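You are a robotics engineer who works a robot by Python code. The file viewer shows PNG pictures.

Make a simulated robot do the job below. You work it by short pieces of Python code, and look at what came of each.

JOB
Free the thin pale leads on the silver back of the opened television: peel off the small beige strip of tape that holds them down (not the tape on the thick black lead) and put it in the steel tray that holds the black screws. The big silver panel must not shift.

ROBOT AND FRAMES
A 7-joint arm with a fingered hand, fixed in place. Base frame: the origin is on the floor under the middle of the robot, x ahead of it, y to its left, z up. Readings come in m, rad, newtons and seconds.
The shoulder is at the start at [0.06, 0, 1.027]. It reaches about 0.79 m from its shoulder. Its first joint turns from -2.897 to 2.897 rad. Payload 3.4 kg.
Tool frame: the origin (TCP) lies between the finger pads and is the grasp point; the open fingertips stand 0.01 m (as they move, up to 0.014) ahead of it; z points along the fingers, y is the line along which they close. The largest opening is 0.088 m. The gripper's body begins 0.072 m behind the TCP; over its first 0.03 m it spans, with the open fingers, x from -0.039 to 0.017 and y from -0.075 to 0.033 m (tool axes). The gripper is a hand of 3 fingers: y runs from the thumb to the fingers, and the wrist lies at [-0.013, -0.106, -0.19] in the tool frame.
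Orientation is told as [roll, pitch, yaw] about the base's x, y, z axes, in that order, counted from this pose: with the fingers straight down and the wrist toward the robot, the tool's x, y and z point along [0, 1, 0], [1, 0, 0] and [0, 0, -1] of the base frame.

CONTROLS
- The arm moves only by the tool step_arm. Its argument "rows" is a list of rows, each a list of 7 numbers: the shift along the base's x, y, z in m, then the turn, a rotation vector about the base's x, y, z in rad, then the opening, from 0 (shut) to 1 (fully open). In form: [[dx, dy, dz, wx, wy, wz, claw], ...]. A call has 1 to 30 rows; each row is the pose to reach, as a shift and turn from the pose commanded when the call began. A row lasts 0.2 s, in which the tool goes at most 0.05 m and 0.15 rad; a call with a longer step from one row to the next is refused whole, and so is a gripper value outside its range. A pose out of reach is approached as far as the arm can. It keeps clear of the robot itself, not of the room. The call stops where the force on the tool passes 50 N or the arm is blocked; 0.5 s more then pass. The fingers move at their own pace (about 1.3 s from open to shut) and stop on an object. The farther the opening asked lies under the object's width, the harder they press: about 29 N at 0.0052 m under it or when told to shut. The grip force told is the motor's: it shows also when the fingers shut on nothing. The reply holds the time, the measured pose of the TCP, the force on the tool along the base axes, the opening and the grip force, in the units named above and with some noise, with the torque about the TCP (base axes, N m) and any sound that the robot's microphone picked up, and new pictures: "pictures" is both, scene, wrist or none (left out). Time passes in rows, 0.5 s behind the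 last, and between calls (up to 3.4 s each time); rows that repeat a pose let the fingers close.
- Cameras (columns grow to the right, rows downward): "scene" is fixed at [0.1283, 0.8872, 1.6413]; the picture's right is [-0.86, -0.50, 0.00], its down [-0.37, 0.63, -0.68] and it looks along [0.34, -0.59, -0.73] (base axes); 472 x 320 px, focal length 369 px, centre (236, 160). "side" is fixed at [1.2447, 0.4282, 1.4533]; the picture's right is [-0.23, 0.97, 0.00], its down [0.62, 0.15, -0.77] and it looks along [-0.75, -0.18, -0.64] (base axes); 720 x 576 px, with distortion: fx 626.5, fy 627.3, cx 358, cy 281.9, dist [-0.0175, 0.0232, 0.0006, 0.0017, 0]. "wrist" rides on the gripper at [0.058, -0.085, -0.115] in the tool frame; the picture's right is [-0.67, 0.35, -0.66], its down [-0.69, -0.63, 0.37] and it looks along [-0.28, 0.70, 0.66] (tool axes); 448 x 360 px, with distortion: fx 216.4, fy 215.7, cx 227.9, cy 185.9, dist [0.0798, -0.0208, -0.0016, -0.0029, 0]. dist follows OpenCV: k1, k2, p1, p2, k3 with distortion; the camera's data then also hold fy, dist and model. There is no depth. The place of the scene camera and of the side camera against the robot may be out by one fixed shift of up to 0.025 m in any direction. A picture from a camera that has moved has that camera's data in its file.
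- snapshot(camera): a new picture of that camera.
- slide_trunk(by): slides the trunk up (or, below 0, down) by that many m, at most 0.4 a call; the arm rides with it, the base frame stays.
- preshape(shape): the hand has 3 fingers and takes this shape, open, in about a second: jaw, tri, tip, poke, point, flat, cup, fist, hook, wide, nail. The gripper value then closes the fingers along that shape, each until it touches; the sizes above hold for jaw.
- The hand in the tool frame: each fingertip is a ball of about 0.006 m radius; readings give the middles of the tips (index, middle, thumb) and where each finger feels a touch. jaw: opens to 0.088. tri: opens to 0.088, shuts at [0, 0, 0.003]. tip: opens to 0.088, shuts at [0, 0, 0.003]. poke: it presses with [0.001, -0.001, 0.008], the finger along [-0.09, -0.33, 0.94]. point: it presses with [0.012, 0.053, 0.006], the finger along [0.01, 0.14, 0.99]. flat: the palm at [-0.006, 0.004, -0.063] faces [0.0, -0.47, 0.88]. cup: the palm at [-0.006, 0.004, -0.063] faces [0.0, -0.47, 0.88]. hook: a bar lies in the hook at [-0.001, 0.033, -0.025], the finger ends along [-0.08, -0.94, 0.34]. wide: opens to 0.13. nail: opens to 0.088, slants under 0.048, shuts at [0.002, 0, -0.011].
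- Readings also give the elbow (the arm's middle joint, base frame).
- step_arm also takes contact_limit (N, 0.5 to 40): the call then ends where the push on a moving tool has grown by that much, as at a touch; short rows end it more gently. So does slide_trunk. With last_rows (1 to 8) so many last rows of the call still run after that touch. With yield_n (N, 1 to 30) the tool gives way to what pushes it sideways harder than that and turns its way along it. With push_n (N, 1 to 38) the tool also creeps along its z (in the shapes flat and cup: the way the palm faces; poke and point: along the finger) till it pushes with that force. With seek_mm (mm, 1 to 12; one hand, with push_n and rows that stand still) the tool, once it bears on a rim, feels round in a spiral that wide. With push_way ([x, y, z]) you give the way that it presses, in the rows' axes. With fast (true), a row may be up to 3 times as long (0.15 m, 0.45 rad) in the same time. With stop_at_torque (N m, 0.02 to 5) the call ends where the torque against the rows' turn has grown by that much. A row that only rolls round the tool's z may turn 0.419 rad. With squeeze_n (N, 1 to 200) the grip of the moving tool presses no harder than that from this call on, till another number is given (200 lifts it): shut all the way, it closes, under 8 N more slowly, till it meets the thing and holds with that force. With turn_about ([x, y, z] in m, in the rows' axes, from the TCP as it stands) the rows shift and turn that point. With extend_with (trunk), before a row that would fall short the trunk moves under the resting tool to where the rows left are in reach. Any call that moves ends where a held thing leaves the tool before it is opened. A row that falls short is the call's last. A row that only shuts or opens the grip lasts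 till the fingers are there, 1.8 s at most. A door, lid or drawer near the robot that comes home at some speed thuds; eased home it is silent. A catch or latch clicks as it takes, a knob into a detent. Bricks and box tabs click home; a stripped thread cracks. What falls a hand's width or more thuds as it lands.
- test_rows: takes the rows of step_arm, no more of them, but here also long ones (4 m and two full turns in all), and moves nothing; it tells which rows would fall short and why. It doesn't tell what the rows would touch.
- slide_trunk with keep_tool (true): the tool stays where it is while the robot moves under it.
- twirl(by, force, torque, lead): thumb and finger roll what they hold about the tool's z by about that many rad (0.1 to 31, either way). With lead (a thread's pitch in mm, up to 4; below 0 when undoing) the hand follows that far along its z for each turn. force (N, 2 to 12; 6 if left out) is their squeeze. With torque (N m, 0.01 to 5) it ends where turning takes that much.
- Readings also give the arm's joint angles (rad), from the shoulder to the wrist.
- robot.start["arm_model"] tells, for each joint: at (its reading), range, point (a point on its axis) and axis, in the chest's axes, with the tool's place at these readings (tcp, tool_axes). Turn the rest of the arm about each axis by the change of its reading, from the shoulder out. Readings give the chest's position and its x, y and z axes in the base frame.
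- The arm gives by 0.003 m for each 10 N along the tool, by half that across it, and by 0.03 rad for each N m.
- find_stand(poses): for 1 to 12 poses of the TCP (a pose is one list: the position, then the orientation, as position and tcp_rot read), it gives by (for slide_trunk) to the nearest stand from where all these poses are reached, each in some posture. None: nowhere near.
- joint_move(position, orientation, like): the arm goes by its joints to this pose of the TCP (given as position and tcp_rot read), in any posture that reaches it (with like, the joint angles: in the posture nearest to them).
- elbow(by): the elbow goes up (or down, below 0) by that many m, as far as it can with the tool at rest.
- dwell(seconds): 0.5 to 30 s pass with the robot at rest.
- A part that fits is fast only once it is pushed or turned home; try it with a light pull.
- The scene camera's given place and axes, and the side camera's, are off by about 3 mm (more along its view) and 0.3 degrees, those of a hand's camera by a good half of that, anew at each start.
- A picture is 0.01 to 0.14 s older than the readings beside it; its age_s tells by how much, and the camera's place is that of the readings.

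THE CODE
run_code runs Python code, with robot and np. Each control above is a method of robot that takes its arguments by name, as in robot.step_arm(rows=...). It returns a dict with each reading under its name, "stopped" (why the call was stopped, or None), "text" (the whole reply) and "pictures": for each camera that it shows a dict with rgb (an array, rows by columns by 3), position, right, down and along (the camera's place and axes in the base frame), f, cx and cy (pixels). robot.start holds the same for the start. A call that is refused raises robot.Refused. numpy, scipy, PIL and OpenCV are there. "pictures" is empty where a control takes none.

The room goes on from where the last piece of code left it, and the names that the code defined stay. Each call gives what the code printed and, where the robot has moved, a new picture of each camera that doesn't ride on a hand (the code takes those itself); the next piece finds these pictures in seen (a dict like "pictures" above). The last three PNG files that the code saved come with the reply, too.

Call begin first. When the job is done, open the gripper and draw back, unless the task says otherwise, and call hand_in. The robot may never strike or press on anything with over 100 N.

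Request:
begin()

```text
The code runs in /workdir/runs/start0.
time: 0.0
position: [0.4024, -0.0216, 1.0464]
tcp_rot: [-0.003, 0.0, 0.001]
contact_force: [-0.1, 0.0, -0.1]
torque: [-0.03, 0.03, 0.01]
width: 0.0878
grasp_force: 0.2
shape: jaw
fingertips: [[0.0054, 0.0492, 0.0015], [-0.009, 0.0506, 0.0032], [0.0008, -0.0502, 0.0014]]
joint angles: [-0.133, -0.412, -0.218, 2.222, -0.045, 0.679, -0.072]
elbow: [-0.0095, -0.0165, 1.2787]
trunk travel left (down, up): [-0.5, 0.09]
chest position: [-0.0008, 0.0009, 1.0269]
chest axes: [[1.0, 0.0004, 0.0007], [-0.0004, 1.0, -0.0005], [-0.0007, 0.0005, 1.0]]
at 0 s; pictures: scene, side
```

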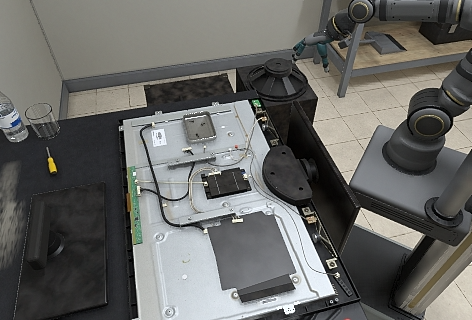

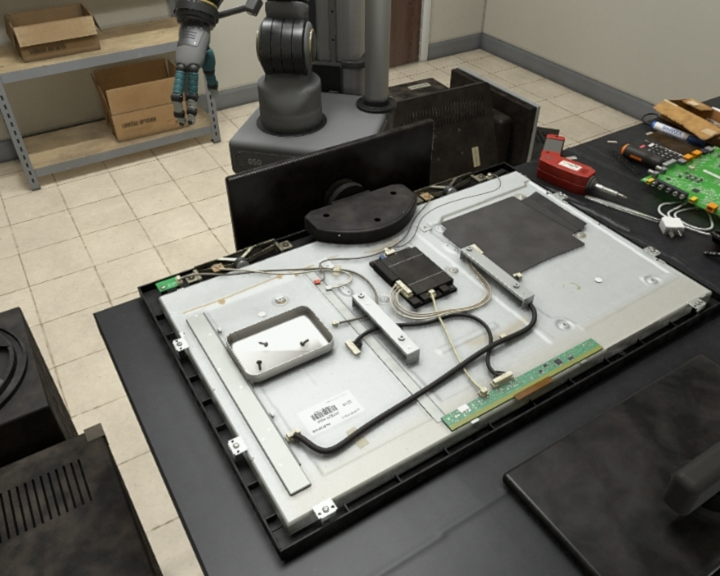

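```python
from PIL import Image
import cv2
print(robot.start.keys())
print(robot.start['arm_model'])
for k,v in robot.start['pictures'].items():
    print(k,{a:b for a,b in v.items() if a!='rgb'})
def save(rgb,name,crop=None,s=1):
    im=Image.fromarray(np.asarray(rgb))
    if crop: im=im.crop(crop)
    im=im.resize((int(im.width*s),int(im.height*s)),Image.BICUBIC)
    im.save(name)
P=robot.start['pictures']
save(P['side']['rgb'],'a.png',(150,220,450,470),4)
save(P['scene']['rgb'],'b.png',(110,80,320,240),5)
w=robot.snapshot(camera='wrist')
print(w.keys())
W=w['pictures']['wrist']
print({a:b for a,b in W.items() if a!='rgb'})
save(W['rgb'],'c.png',None,2)
```

```text
dict_keys(['stopped', 'text', 'time', 'position', 'tcp_rot', 'contact_force', 'torque', 'width', 'grasp_force', 'shape', 'fingertips', 'joint angles', 'elbow', 'trunk travel left (down, up)', 'chest position', 'chest axes', 'pictures', 'arm_model'])
{'at': [-0.13195, -0.41225, -0.21817, 2.22163, -0.04573, 0.67963, -0.07208], 'range': [[-2.86234, 2.86234], [-1.46608, 2.05949], [-2.56563, 2.56563], [0.03491, 2.56563], [-2.86234, 2.86234], [-2.00713, 2.00713], [-3.00197, 3.00197]], 'point': [[0.0606, -0.0004, -0.1532], [0.0607, -0.0005, 0.0003], [0.0298, -0.0046, 0.0719], [-0.0112, -0.0177, 0.2523], [0.0933, -0.0256, 0.2611], [0.2979, -0.0351, 0.2094], [0.34, -0.0351, 0.1535]], 'axis': [[-0.0007, 0.0005, -1.0], [-0.1315, 0.9913, 0.0006], [-0.3965, -0.0531, 0.9165], [0.0683, 0.9939, 0.0871], [0.9686, -0.0451, -0.2446], [0.0573, 0.9974, 0.0429], [0.6012, -0.0001, -0.7991]], 'slides': [False, False, False, False, False, False, False], 'tcp': [0.4037, -0.0225, 0.0195], 'tool_axes': [[-0.0003, 1.0, -0.0004], [1.0, 0.0003, -0.0008], [-0.0008, -0.0004, -1.0]]}
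scene {'position': array([0.1283, 0.8872, 1.6413]), 'right': array([-0.8636, -0.5042,  0.    ]), 'down': array([-0.3696,  0.6329, -0.6803]), 'along': array([ 0.343 , -0.5875, -0.733 ]), 'f': 369.1, 'cx': 236.0, 'cy': 160.0, 'age_s': 0.035}
wrist {'position': array([0.3177, 0.0371, 1.1614]), 'right': array([ 0.3467, -0.6699,  0.6566]), 'down': array([-0.6281, -0.6857, -0.3678]), 'along': array([ 0.6966, -0.2848, -0.6585]), 'f': 216.4, 'cx': 227.9, 'cy': 185.9, 'fy': 215.7, 'dist': array([ 0.0798, -0.0208, -0.0016, -0.0029,  0.    ]), 'model': 'radial', 'age_s': 0.052}
side {'position': array([1.2447, 0.4282, 1.4533]), 'right': array([-0.2316,  0.9728,  0.    ]), 'down': array([ 0.6191,  0.1474, -0.7713]), 'along': array([-0.7504, -0.1786, -0.6364]), 'f': 626.5, 'cx': 358.0, 'cy': 281.9, 'fy': 627.3, 'dist': array([-0.0175,  0.0232,  0.0006,  0.0017,  0.    ]), 'model': 'radial', 'age_s': 0.041}
dict_keys(['stopped', 'text', 'taken', 'pictures'])
{'position': array([0.3177, 0.0371, 1.1614]), 'right': array([ 0.3467, -0.6699,  0.6566]), 'down': array([-0.6281, -0.6857, -0.3678]), 'along': array([ 0.6966, -0.2848, -0.6585]), 'f': 216.4, 'cx': 227.9, 'cy': 185.9, 'fy': 215.7, 'dist': array([ 0.0798, -0.0208, -0.0016, -0.0029,  0.    ]), 'model': 'radial', 'age_s': 0.052}
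at 0 s; pictures: a.png, b.png, c.png
```

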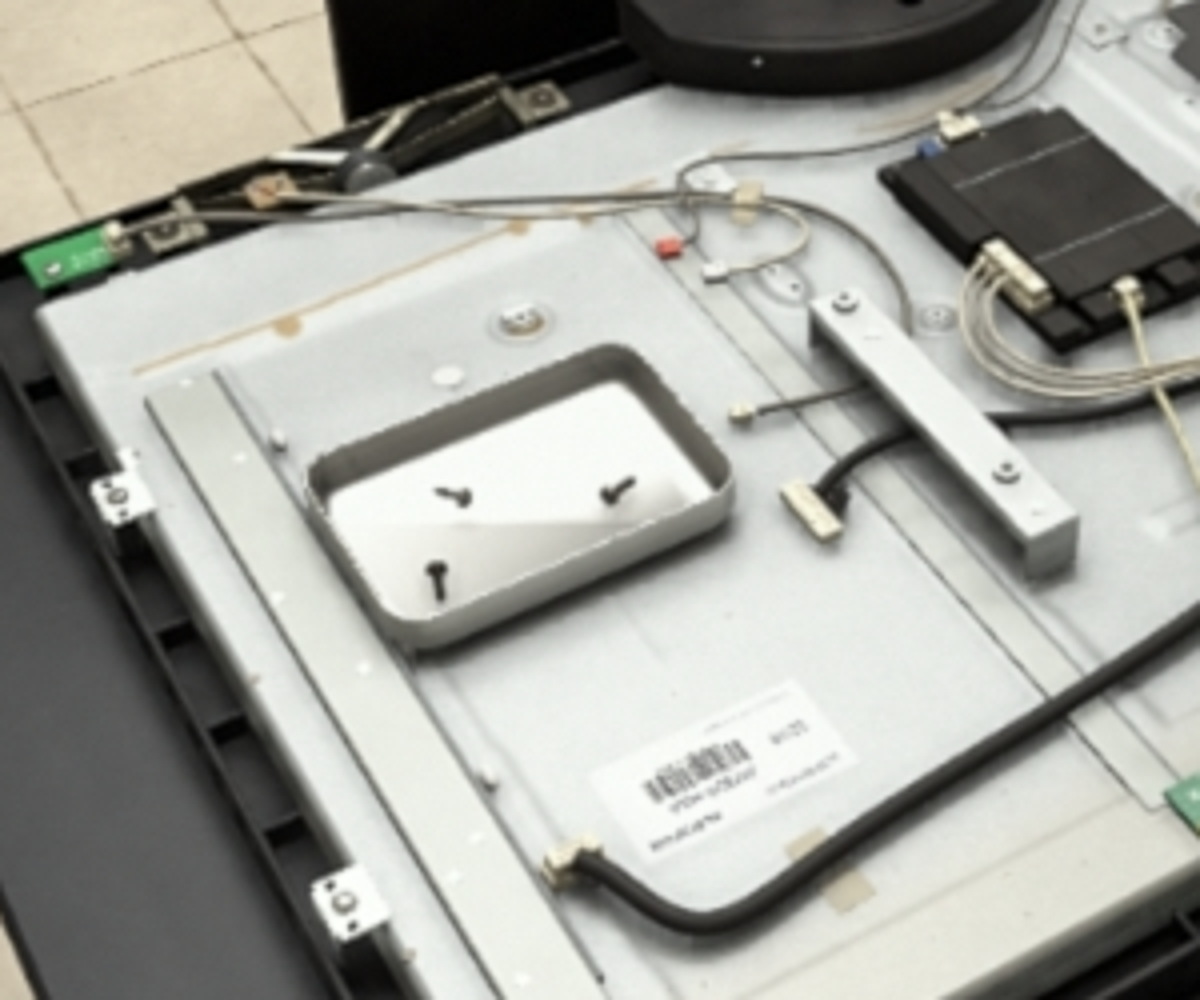

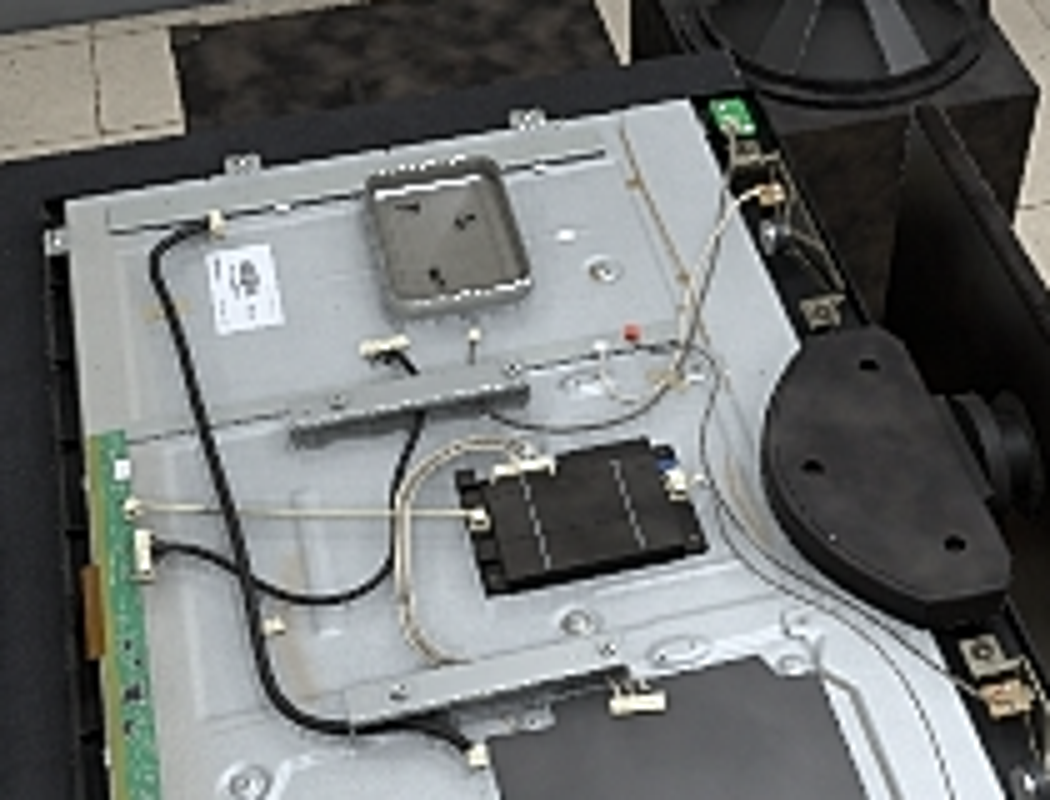

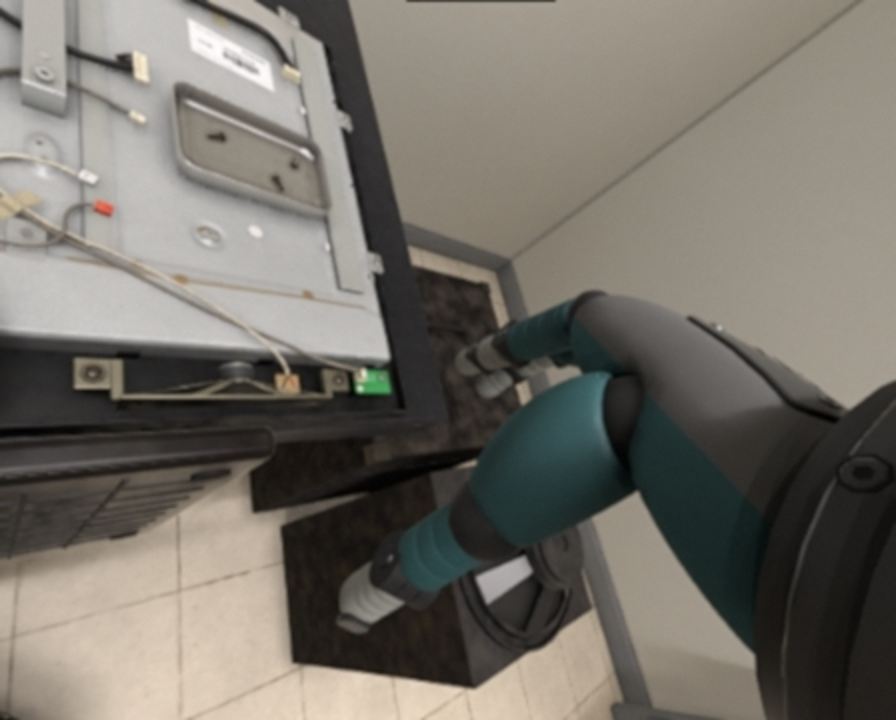

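```python
from scipy.spatial.transform import Rotation as Rot
np.set_printoptions(precision=4,suppress=True,linewidth=160)
def KD(c):
    K=np.array([[c['f'],0,c['cx']],[0,c.get('fy',c['f']),c['cy']],[0,0,1.]])
    return K,np.array(c.get('dist',np.zeros(5)),float)
def ray(c,uv):
    K,D=KD(c)
    p=cv2.undistortPointsIter(np.array([[uv]],float),K,D,None,None,(3,100,1e-9))[0,0]
    d=p[0]*c['right']+p[1]*c['down']+c['along']
    return np.array(c['position']),d/np.linalg.norm(d)
def proj(c,X):
    K,D=KD(c)
    X=np.atleast_2d(X)-c['position']
    Xc=np.stack([X@c['right'],X@c['down'],X@c['along']],1)
    return cv2.projectPoints(Xc,np.zeros(3),np.zeros(3),K,D)[0][:,0]
def tri(obs):
    A=np.zeros((3,3));b=np.zeros(3);rs=[]
    for c,uv in obs:
        o,d=ray(c,uv);M=np.eye(3)-np.outer(d,d);A+=M;b+=M@o;rs.append((o,M))
    X=np.linalg.solve(A,b)
    return X,np.array([np.linalg.norm(M@(X-o)) for o,M in rs])
def onz(c,uv,z):
    o,d=ray(c,uv);return o+d*(z-o[2])/d[2]
S=P['side'];C=P['scene']
sd=lambda u,v:(150+u/4-.5,220+v/4-.5)
sc=lambda u,v:(110+u/5-.5,80+v/5-.5)
wr=lambda u,v:(u/2-.5,v/2-.5)
pts={'tape':((746,203),(668,378),(16,205)),'red':((668,247),(632,333),(104,208)),'white':((714,271),(600,347),(88,177)),
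'screw1':((618,490),(435,277),(216,136)),'screw3':((437,578),(410,208),(294,165)),'green':((70,258),(732,113),(374,382)),'brk':((845,300),(512,370),(44,73)),'dot':((448,376),(567,235),(255,231))}
for k,(a,b,c) in pts.items():
    print(k,*tri([(S,sd(*a)),(C,sc(*b))]),*tri([(S,sd(*a)),(C,sc(*b)),(W,wr(*c))]))
save(S['rgb'],'a.png',(300,240,380,310),12)
save(C['rgb'],'b.png',(220,135,270,175),18)
save(W['rgb'],'c.png',(0,60,90,150),10)
```

```text
tape [0.4967 0.2141 0.8362] [0.0003 0.0003] [0.4932 0.212  0.832 ] [0.0015 0.005  0.0047]
red [0.5336 0.1933 0.8387] [0.0003 0.0003] [0.5304 0.1913 0.8346] [0.0013 0.0047 0.0044]
white [0.5439 0.2145 0.8394] [0.0001 0.0001] [0.5408 0.2126 0.8353] [0.0012 0.0047 0.0045]
screw1 [0.6656 0.2141 0.8401] [0.0003 0.0003] [0.6626 0.2124 0.8351] [0.0014 0.0053 0.0052]
screw3 [0.718  0.1671 0.8391] [0.0002 0.0002] [0.7153 0.1651 0.8339] [0.0014 0.0052 0.005 ]
green [ 0.586  -0.0344  0.8324] [0.0004 0.0004] [ 0.583  -0.0362  0.8286] [0.0005 0.0045 0.0046]
brk [0.5695 0.2719 0.8575] [0.0003 0.0003] [0.5669 0.2704 0.8537] [0.0013 0.0042 0.0041]
dot [0.6179 0.1335 0.8342] [0.0002 0.0002] [0.6153 0.132  0.8304] [0.0007 0.0042 0.0041]
at 0 s; pictures: a.png, b.png, c.png
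```

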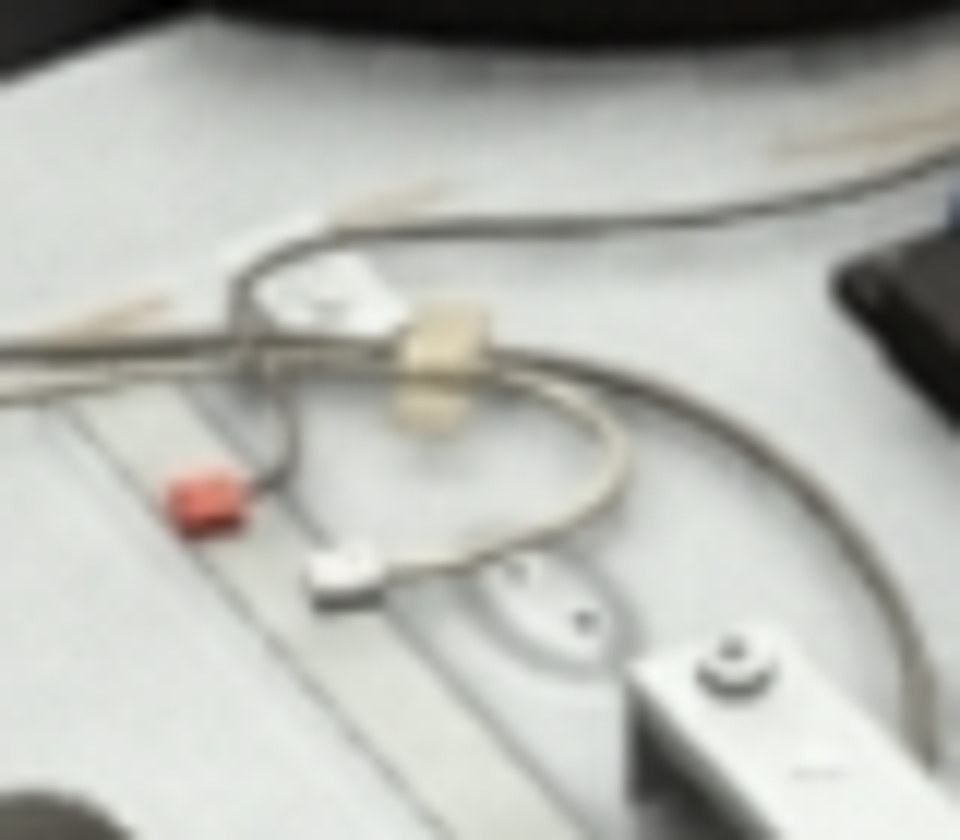

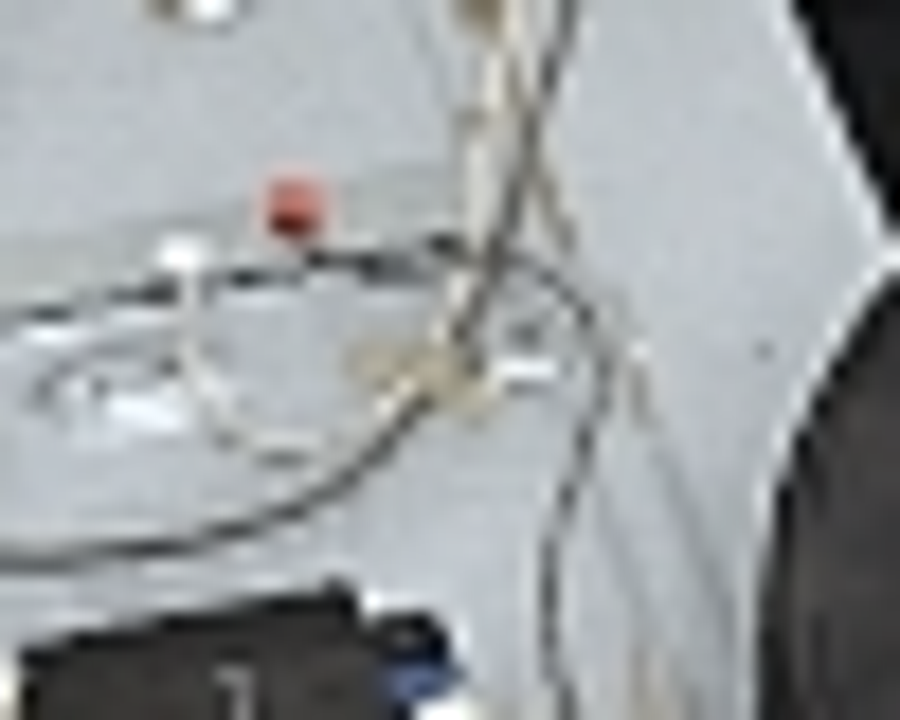

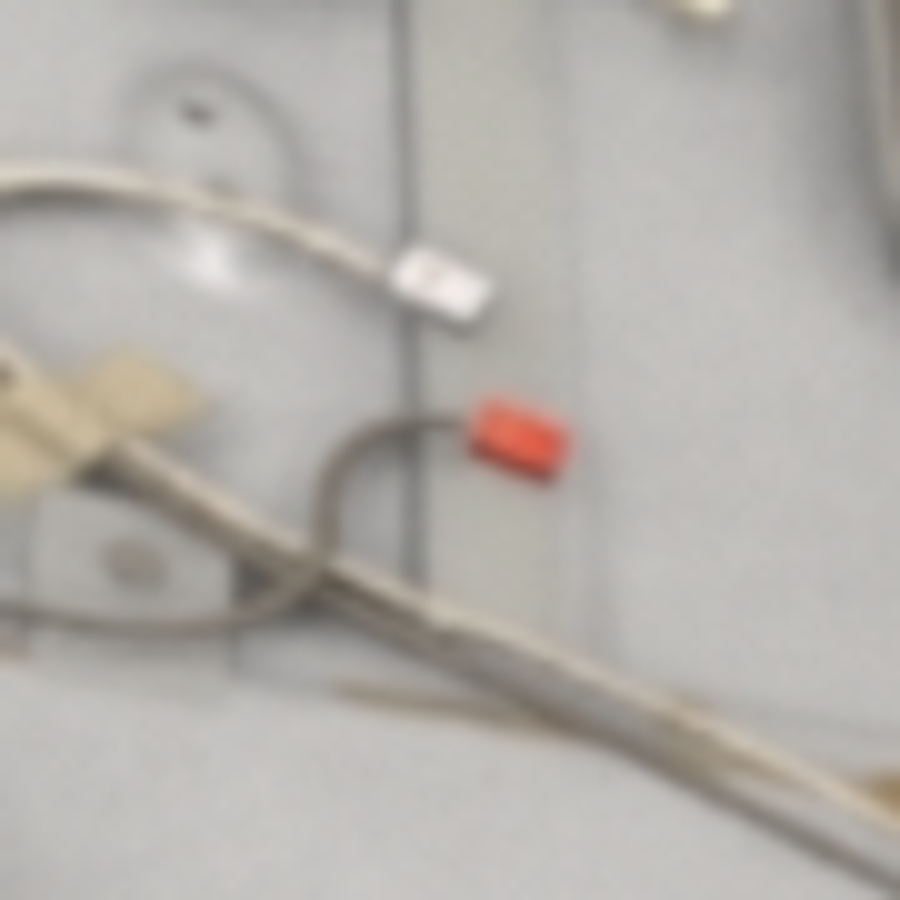

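```python
save(S['rgb'],'a.png',(200,90,480,290),4)
save(C['rgb'],'b.png',(240,70,400,280),5)
print(tri([(S,(227,177)),(C,(294,102))]))
print(tri([(S,(433,121)),(C,(359,207))]))
```

```text
(array([0.428 , 0.0177, 0.9359]), array([0.004, 0.004]))
(array([0.1357, 0.3086, 0.9359]), array([0.0018, 0.0018]))
at 0 s; pictures: a.png, b.png
```

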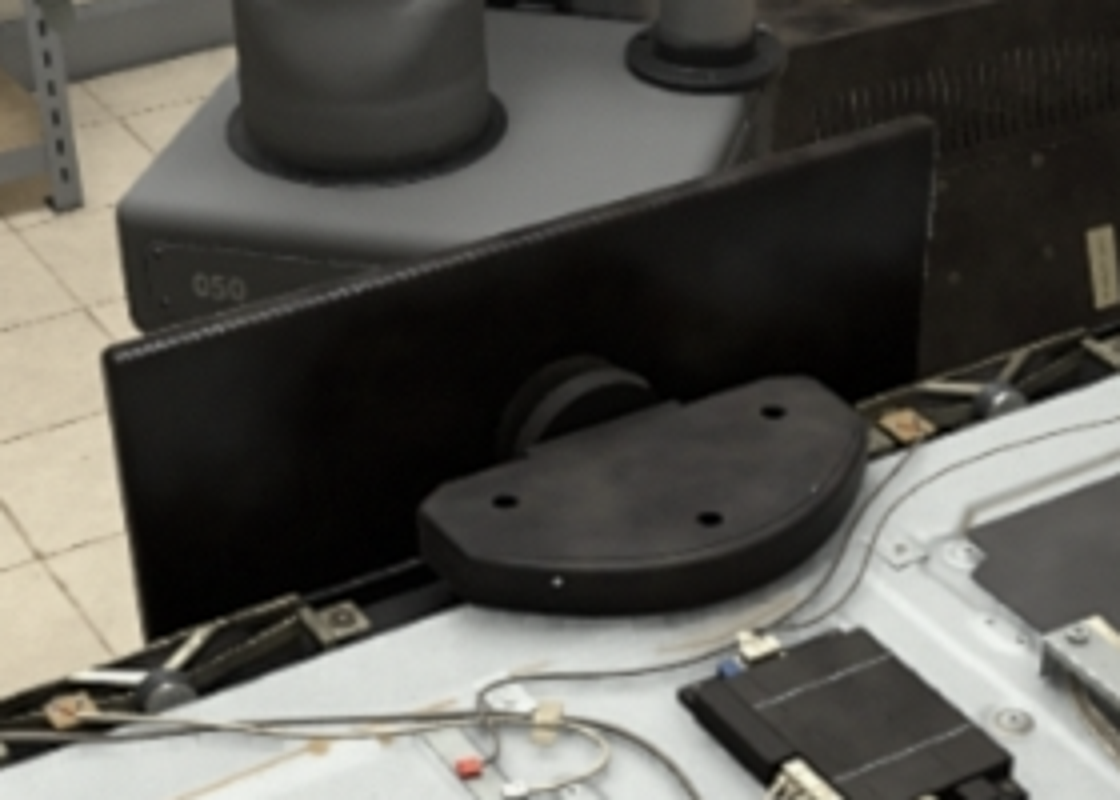

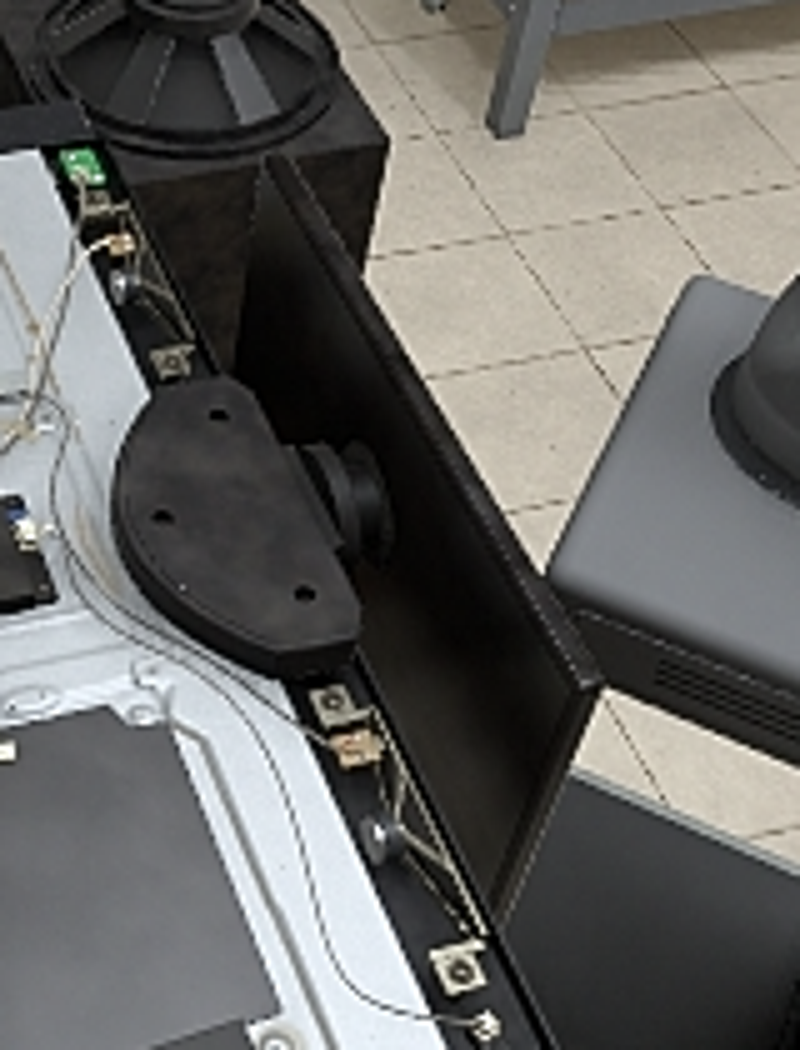

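```python
R0=np.array([[0,1,0],[1,0,0],[0,0,-1.]]).T
def Rof(rpy): return Rot.from_euler('xyz',rpy).as_matrix()@R0
st={'p':np.array(robot.start['position'],float),'R':Rof([0,0,0]),'g':1.0}
last=robot.start
def rep(r):
    print('t',r['time'],'p',np.array(r['position']),'rot',np.array(r['tcp_rot']),'F',r['contact_force'],'w',r['width'],'gf',r['grasp_force'],'stop',r['stopped'])
def go(p=None,R=None,g=None,step=0.03,astep=0.1,hold=0,verbose=True,**kw):
    global last
    p=st['p'].copy() if p is None else np.array(p,float)
    R=st['R'] if R is None else R
    g=st['g'] if g is None else g
    d=p-st['p'];w=Rot.from_matrix(R@st['R'].T).as_rotvec()
    n=max(1,int(np.ceil(max(np.linalg.norm(d)/step,np.linalg.norm(w)/astep))))
    assert n+hold<=30,n
    rows=[[*(d*(i+1)/n),*(w*(i+1)/n),g] for i in range(n)]
    rows+= [rows[-1]]*hold
    rows=[[float(x) for x in r] for r in rows]
    r=robot.step_arm(rows=rows,**kw)
    last=r
    if r['stopped'] or 'push_n' in kw or 'yield_n' in kw:
        st['p']=np.array(r['position'],float);st['R']=Rof(r['tcp_rot']) if r['stopped'] and np.linalg.norm(w)>1e-3 else R
    else:
        st['p']=p;st['R']=R
    st['g']=g
    if verbose: rep(r)
    return r
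def snap(cam='wrist'):
    return robot.snapshot(camera=cam)['pictures'][cam]
r=go([0.50,0.16,1.04])
r=go([0.53,0.17,0.95],hold=2)
print(r['text'])
W1=snap();save(W1['rgb'],'a.png',None,2.5)
```

```text
t 2.7 p [0.502  0.1615 1.0412] rot [-0.003 -0.001  0.001] F [0.0, -0.3, -0.6] w 0.0879 gf 0.1 stop None
t 4.0 p [0.5312 0.169  0.9491] rot [-0.003  0.     0.001] F [0.3, -0.2, -0.7] w 0.0879 gf 0.1 stop None
time: 4.0
position: [0.5312, 0.169, 0.9491]
tcp_rot: [-0.003, 0.0, 0.001]
contact_force: [0.3, -0.2, -0.7]
mean force: [0.98, 0.37, -0.35]
torque: [0.01, 0.01, -0.03]
width: 0.0879
grasp_force: 0.1
shape: jaw
fingertips: [[0.0054, 0.0492, 0.0015], [-0.009, 0.0506, 0.0032], [0.0008, -0.0502, 0.0014]]
joint angles: [-0.265, 0.312, 0.161, 1.784, -0.609, 0.52, 0.855]
elbow: [0.1666, 0.0343, 1.2629]
joints allow a turn about the tool's z of: [1.745, -2.269]
trunk travel left (down, up): [-0.5, 0.09]
chest position: [-0.0003, 0.0013, 1.0269]
chest axes: [[1.0, 0.0, 0.0002], [0.0, 1.0, -0.0008], [-0.0002, 0.0008, 1.0]]
at 4 s; pictures: scene, side, a.png
```

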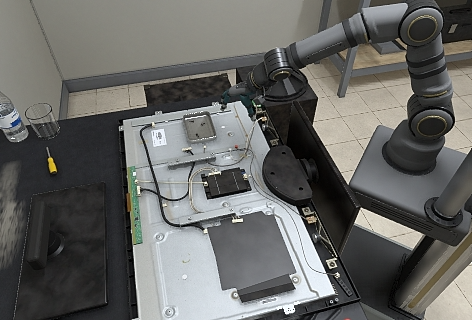

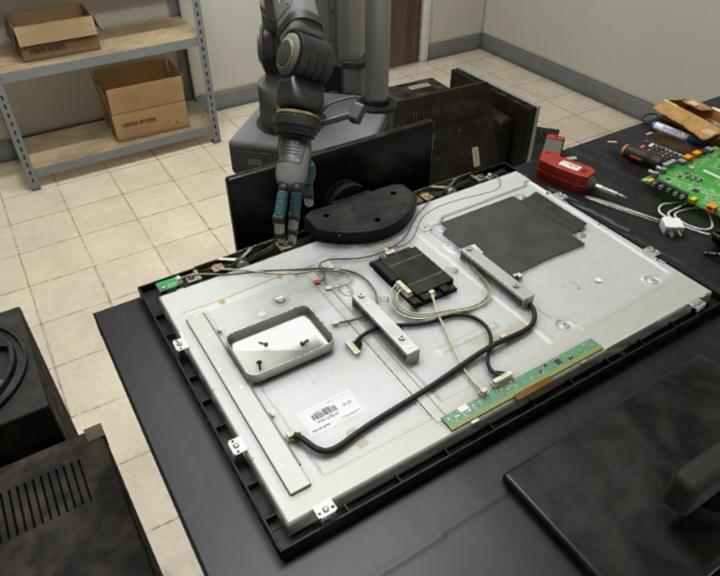

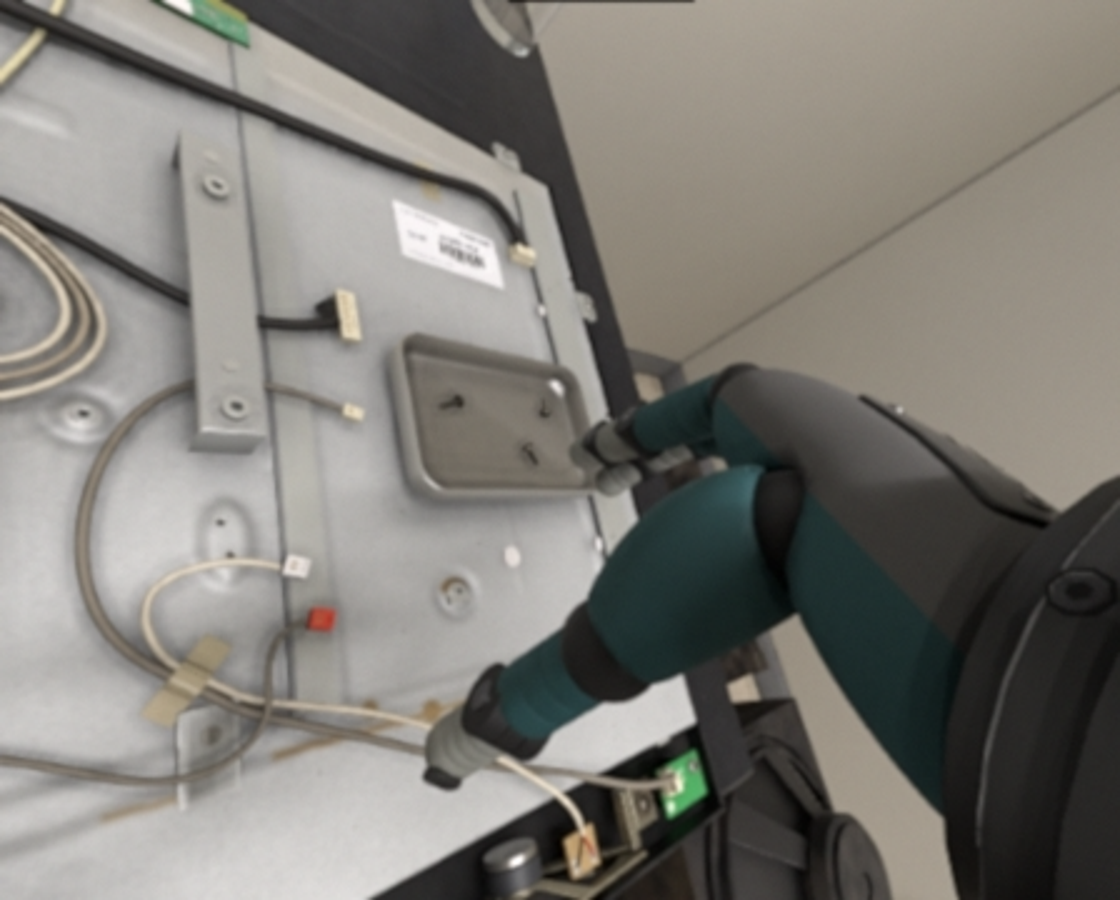

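```python
T0=np.array([0.49,0.21,0.828])
def crop_at(c,X,name,h=40,s=10):
    u,v=proj(c,X)[0];u=int(u);v=int(v)
    save(c['rgb'],name,(u-h,v-h,u+h,v+h),s);print(name,'origin',u-h,v-h,'scale',s)
r=go([0.50,0.17,0.89],hold=3)
W2=snap();crop_at(W2,T0,'a.png',50,9)
r=go([0.45,0.21,0.90],hold=3)
W3=snap();crop_at(W3,T0,'b.png',50,9)
save(W3['rgb'],'c.png',None,2.5)
```

```text
t 5.3 p [0.5023 0.1684 0.8892] rot [-0.003 -0.001  0.003] F [-0.8, 0.4, 0.0] w 0.0879 gf 0.0 stop None
a.png origin 78 172 scale 9
t 6.7 p [0.4507 0.2103 0.8991] rot [-0.003 -0.001  0.001] F [0.4, 0.3, -0.1] w 0.0879 gf 0.1 stop None
b.png origin 138 163 scale 9
at 7 s; pictures: scene, side, a.png, b.png, c.png
```

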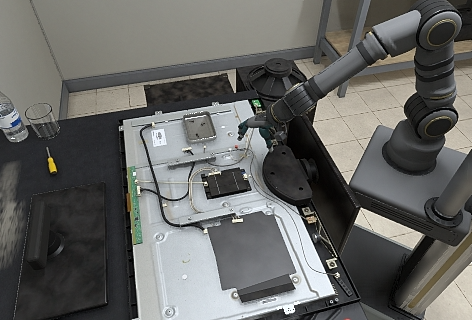

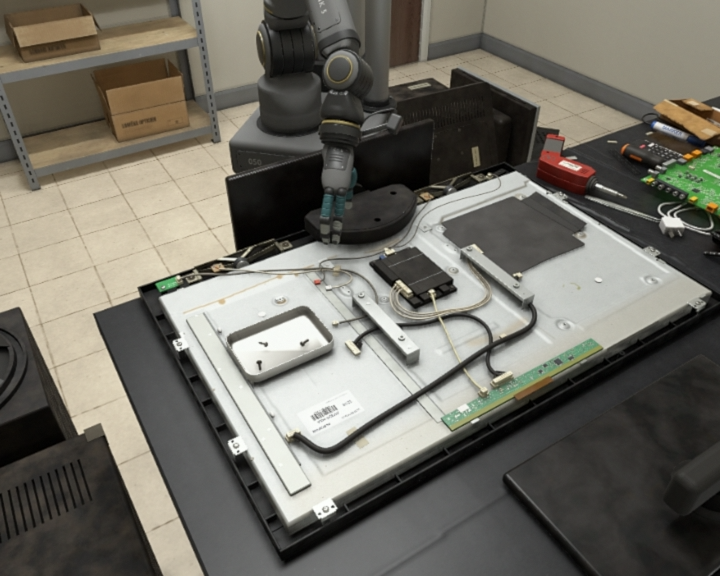

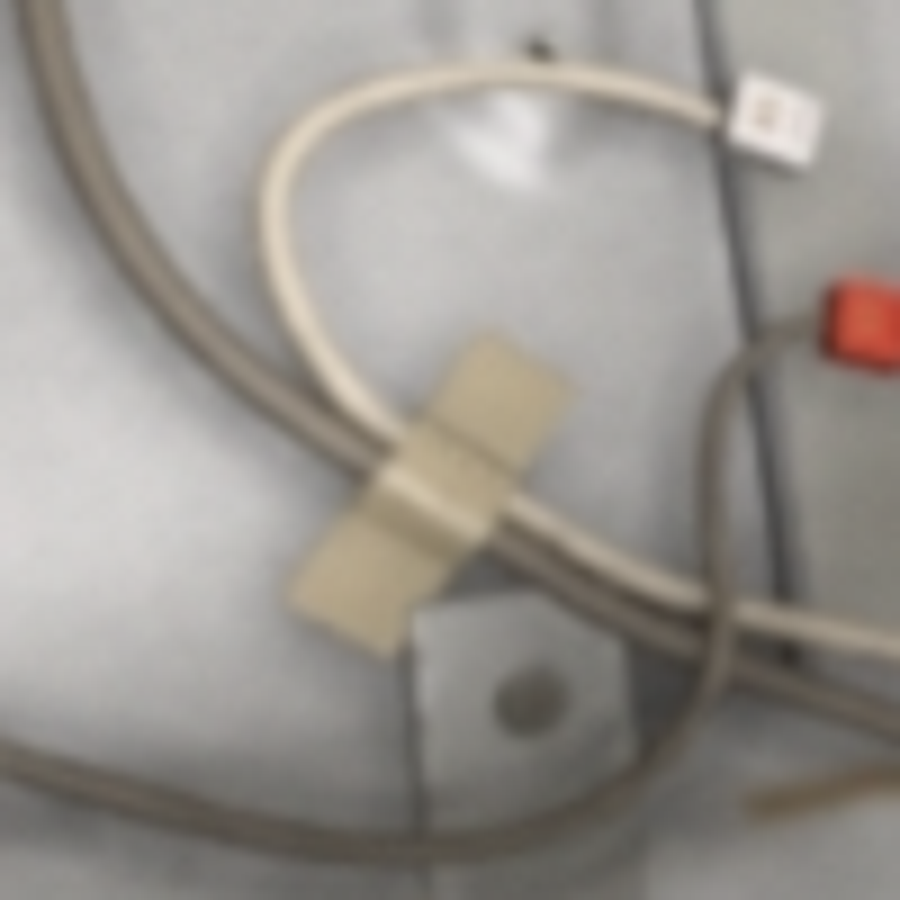

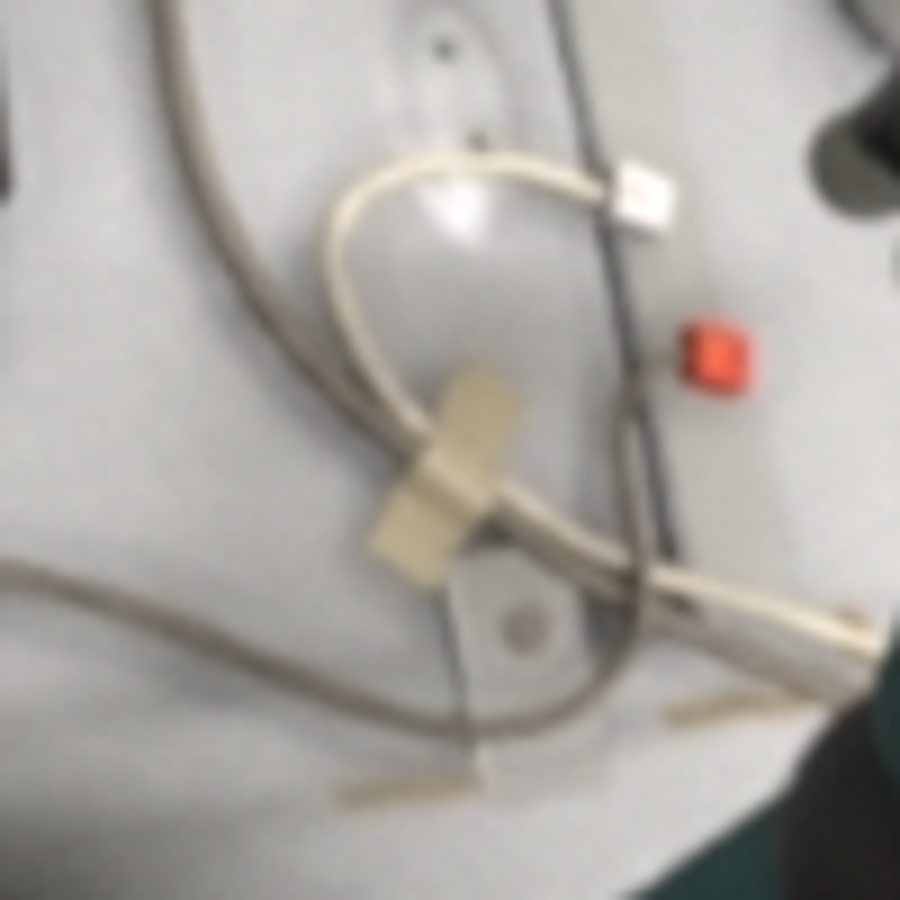

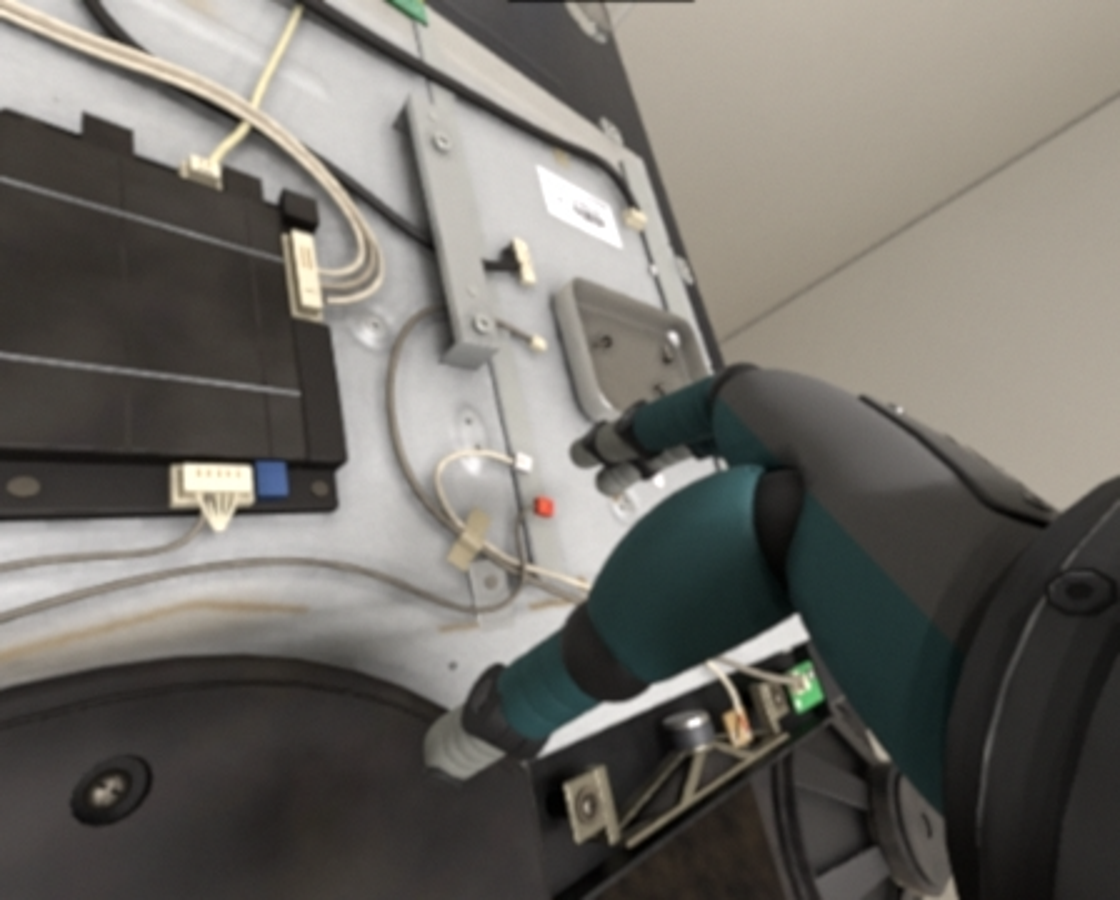

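```python
r=go([0.48,0.22,0.92])
r=go([0.50,0.22,0.90],Rof([0,0,-0.9]),hold=3)
W4=snap();crop_at(W4,T0,'a.png',40,11)
r=go([0.50,0.19,0.88],Rof([0,0,-1.2]),hold=3)
W5=snap();crop_at(W5,T0,'b.png',40,11)
save(W5['rgb'],'c.png',None,2.5);print(r['text'])
```

```text
t 7.5 p [0.4798 0.2183 0.9202] rot [-0.005  0.     0.001] F [0.4, -0.2, -0.2] w 0.0879 gf 0.1 stop None
t 10.1 p [0.5007 0.2204 0.9004] rot [-0.001  0.004 -0.903] F [0.9, 0.4, -0.8] w 0.0879 gf 0.0 stop None
a.png origin 140 214 scale 11
t 11.5 p [0.501  0.1887 0.8792] rot [-0.002  0.001 -1.199] F [0.4, 0.2, -0.2] w 0.0879 gf 0.1 stop None
b.png origin 125 229 scale 11
time: 11.5
position: [0.501, 0.1887, 0.8792]
tcp_rot: [-0.002, 0.001, -1.199]
contact_force: [0.4, 0.2, -0.2]
mean force: [-0.2, 0.26, -0.06]
torque: [-0.01, 0.01, -0.01]
width: 0.0879
grasp_force: 0.1
shape: jaw
fingertips: [[0.0054, 0.0492, 0.0015], [-0.009, 0.0506, 0.0032], [0.0008, -0.0502, 0.0014]]
joint angles: [-0.689, 0.728, -0.094, 1.377, -0.588, 1.271, 2.058]
elbow: [0.2137, 0.1218, 1.1987]
joints allow a turn about the tool's z of: [0.873, -4.014]
trunk travel left (down, up): [-0.5, 0.09]
chest position: [-0.0004, 0.0016, 1.0268]
chest axes: [[1.0, 0.0, 0.0001], [0.0, 1.0, -0.0011], [-0.0001, 0.0011, 1.0]]
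at 11 s; pictures: scene, side, a.png, b.png, c.png
```

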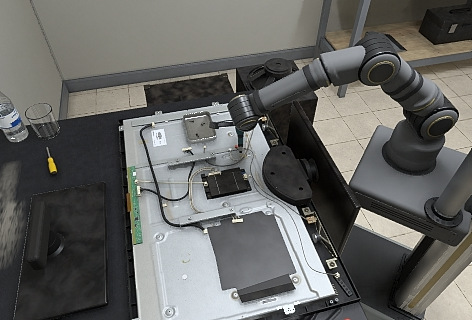

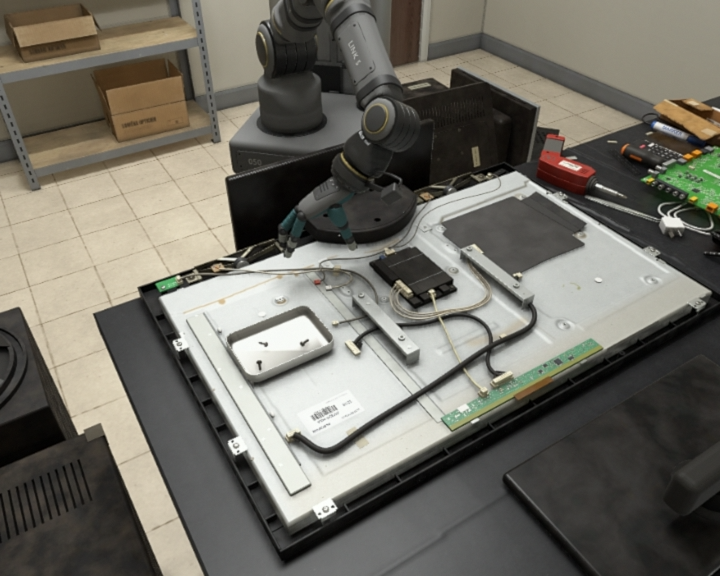

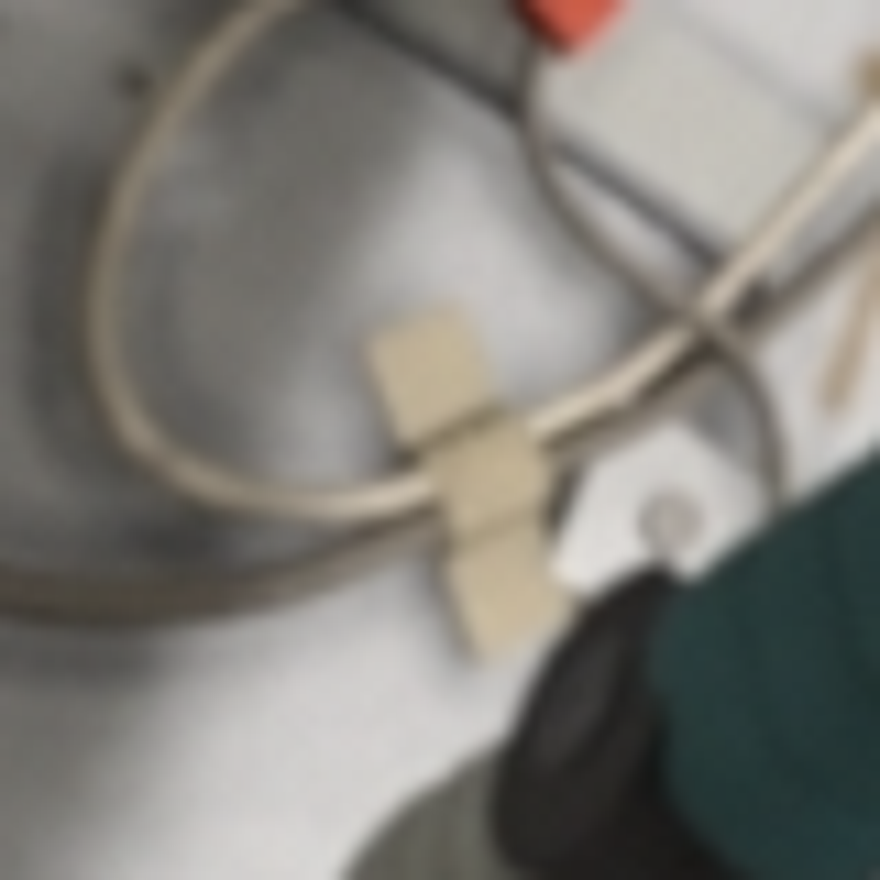

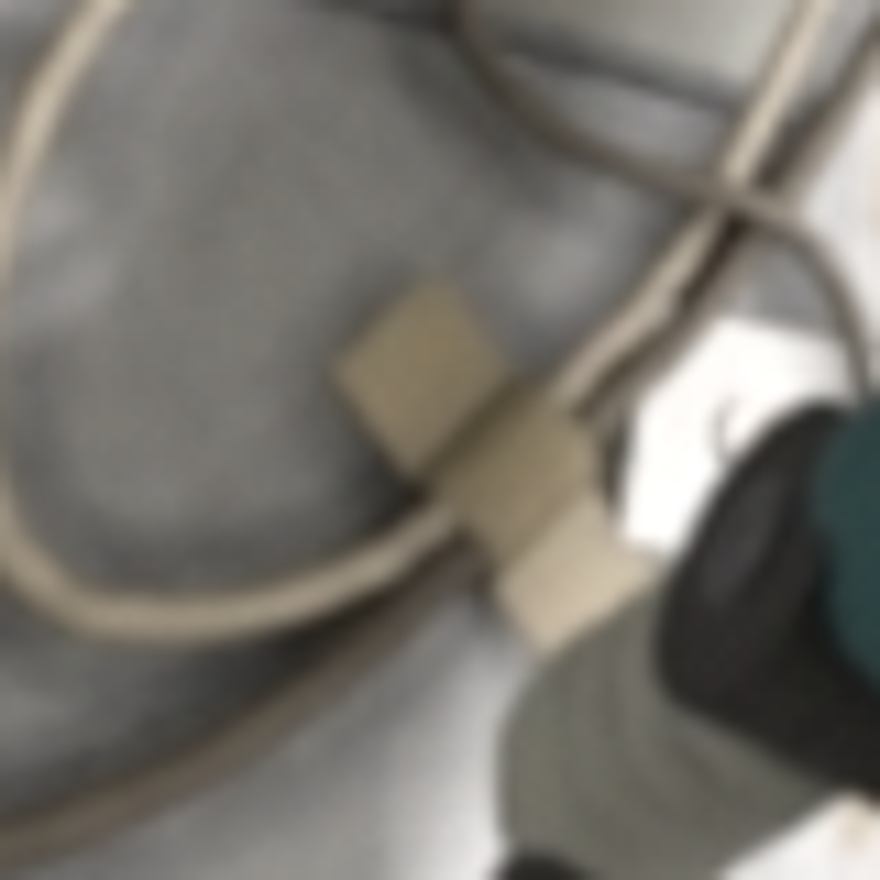

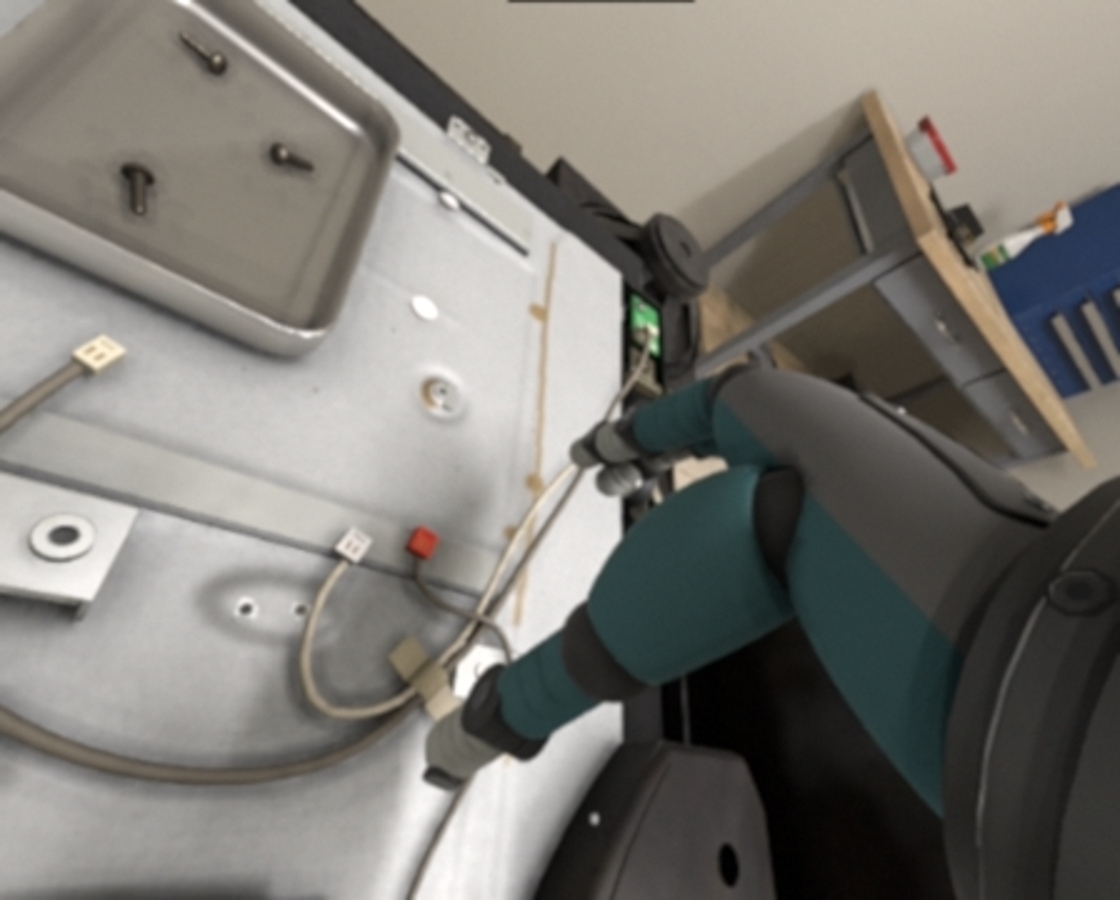

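```python
def cp(o,s): return lambda u,v:(o[0]+u/s-.5,o[1]+v/s-.5)
f2=cp((78,172),9);f3=cp((138,163),9);f4=cp((140,214),11);f5=cp((125,229),11)
cor={'A':[(487,330),(462,352),(364,337),(332,372)],'B':[(578,388),(528,400),(458,298),(438,275)],'C':[(287,595),(368,543),(478,665),(548,655)],'D':[(385,660),(432,597),(580,612),(665,565)],
'foldA':[(425,415),None,(410,460),(415,482)],'foldB':[(520,478),None,(505,405),(520,378)],
'foldC':[(358,510),(408,485),(445,552),(495,590)],'foldD':[(452,570),(470,535),(545,510),(592,492)],
'topC':[(385,472),(424,455),None,None],'topD':[(482,535),(487,505),None,None],
'hole':[(532,703),(525,628),(670,520),None],'hole2':[(540,48),(478,142),(133,80),None]}
X={}
for k,l in cor.items():
    X[k],e=tri([(c,f(*uv)) for c,f,uv in zip([W2,W3,W4,W5],[f2,f3,f4,f5],l) if uv]);print(k,X[k],e)
ff=cp((0,0),2.5)
for k,l in {'dot':[(512,556),None,(425,307)],'h1':[(220,522),(468,421),(246,608)],'red':[(321,619),(544,506),(422,541)]}.items():
    print(k,*tri([(c,ff(*uv)) for c,uv in zip([W1,W3,W5],l) if uv]))
```

```text
A [0.5002 0.2163 0.8298] [0.0005 0.0012 0.0006 0.0011]
B [0.5012 0.2068 0.8301] [0.0004 0.0006 0.0006 0.001 ]
C [0.4738 0.2125 0.8282] [0.0004 0.0008 0.0008 0.0015]
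D [0.4737 0.2031 0.8296] [0.0006 0.0009 0.0001 0.0016]
foldA [0.4903 0.2147 0.83  ] [0.0002 0.0006 0.0005]
foldB [0.4916 0.2049 0.8298] [0.0003 0.0005 0.0007]
foldC [0.4816 0.2135 0.8297] [0.0004 0.0003 0.0009 0.0008]
foldD [0.482  0.2043 0.8301] [0.0003 0.0002 0.0005 0.0005]
topC [0.4845 0.2143 0.8317] [0.0005 0.0005]
topD [0.485 0.205 0.832] [0.0004 0.0004]
hole [0.4777 0.1923 0.8296] [0.0005 0.0005 0.0001]
hole2 [0.5256 0.2307 0.8295] [0.0004 0.0006 0.0004]
dot [0.6077 0.1322 0.8322] [0.0003 0.0003]
h1 [0.5323 0.2414 0.8312] [0.0007 0.0011 0.0013]
red [0.5249 0.1898 0.8338] [0.0004 0.0008 0.0009]
at 11 s; pictures: none, as the robot has not moved
```

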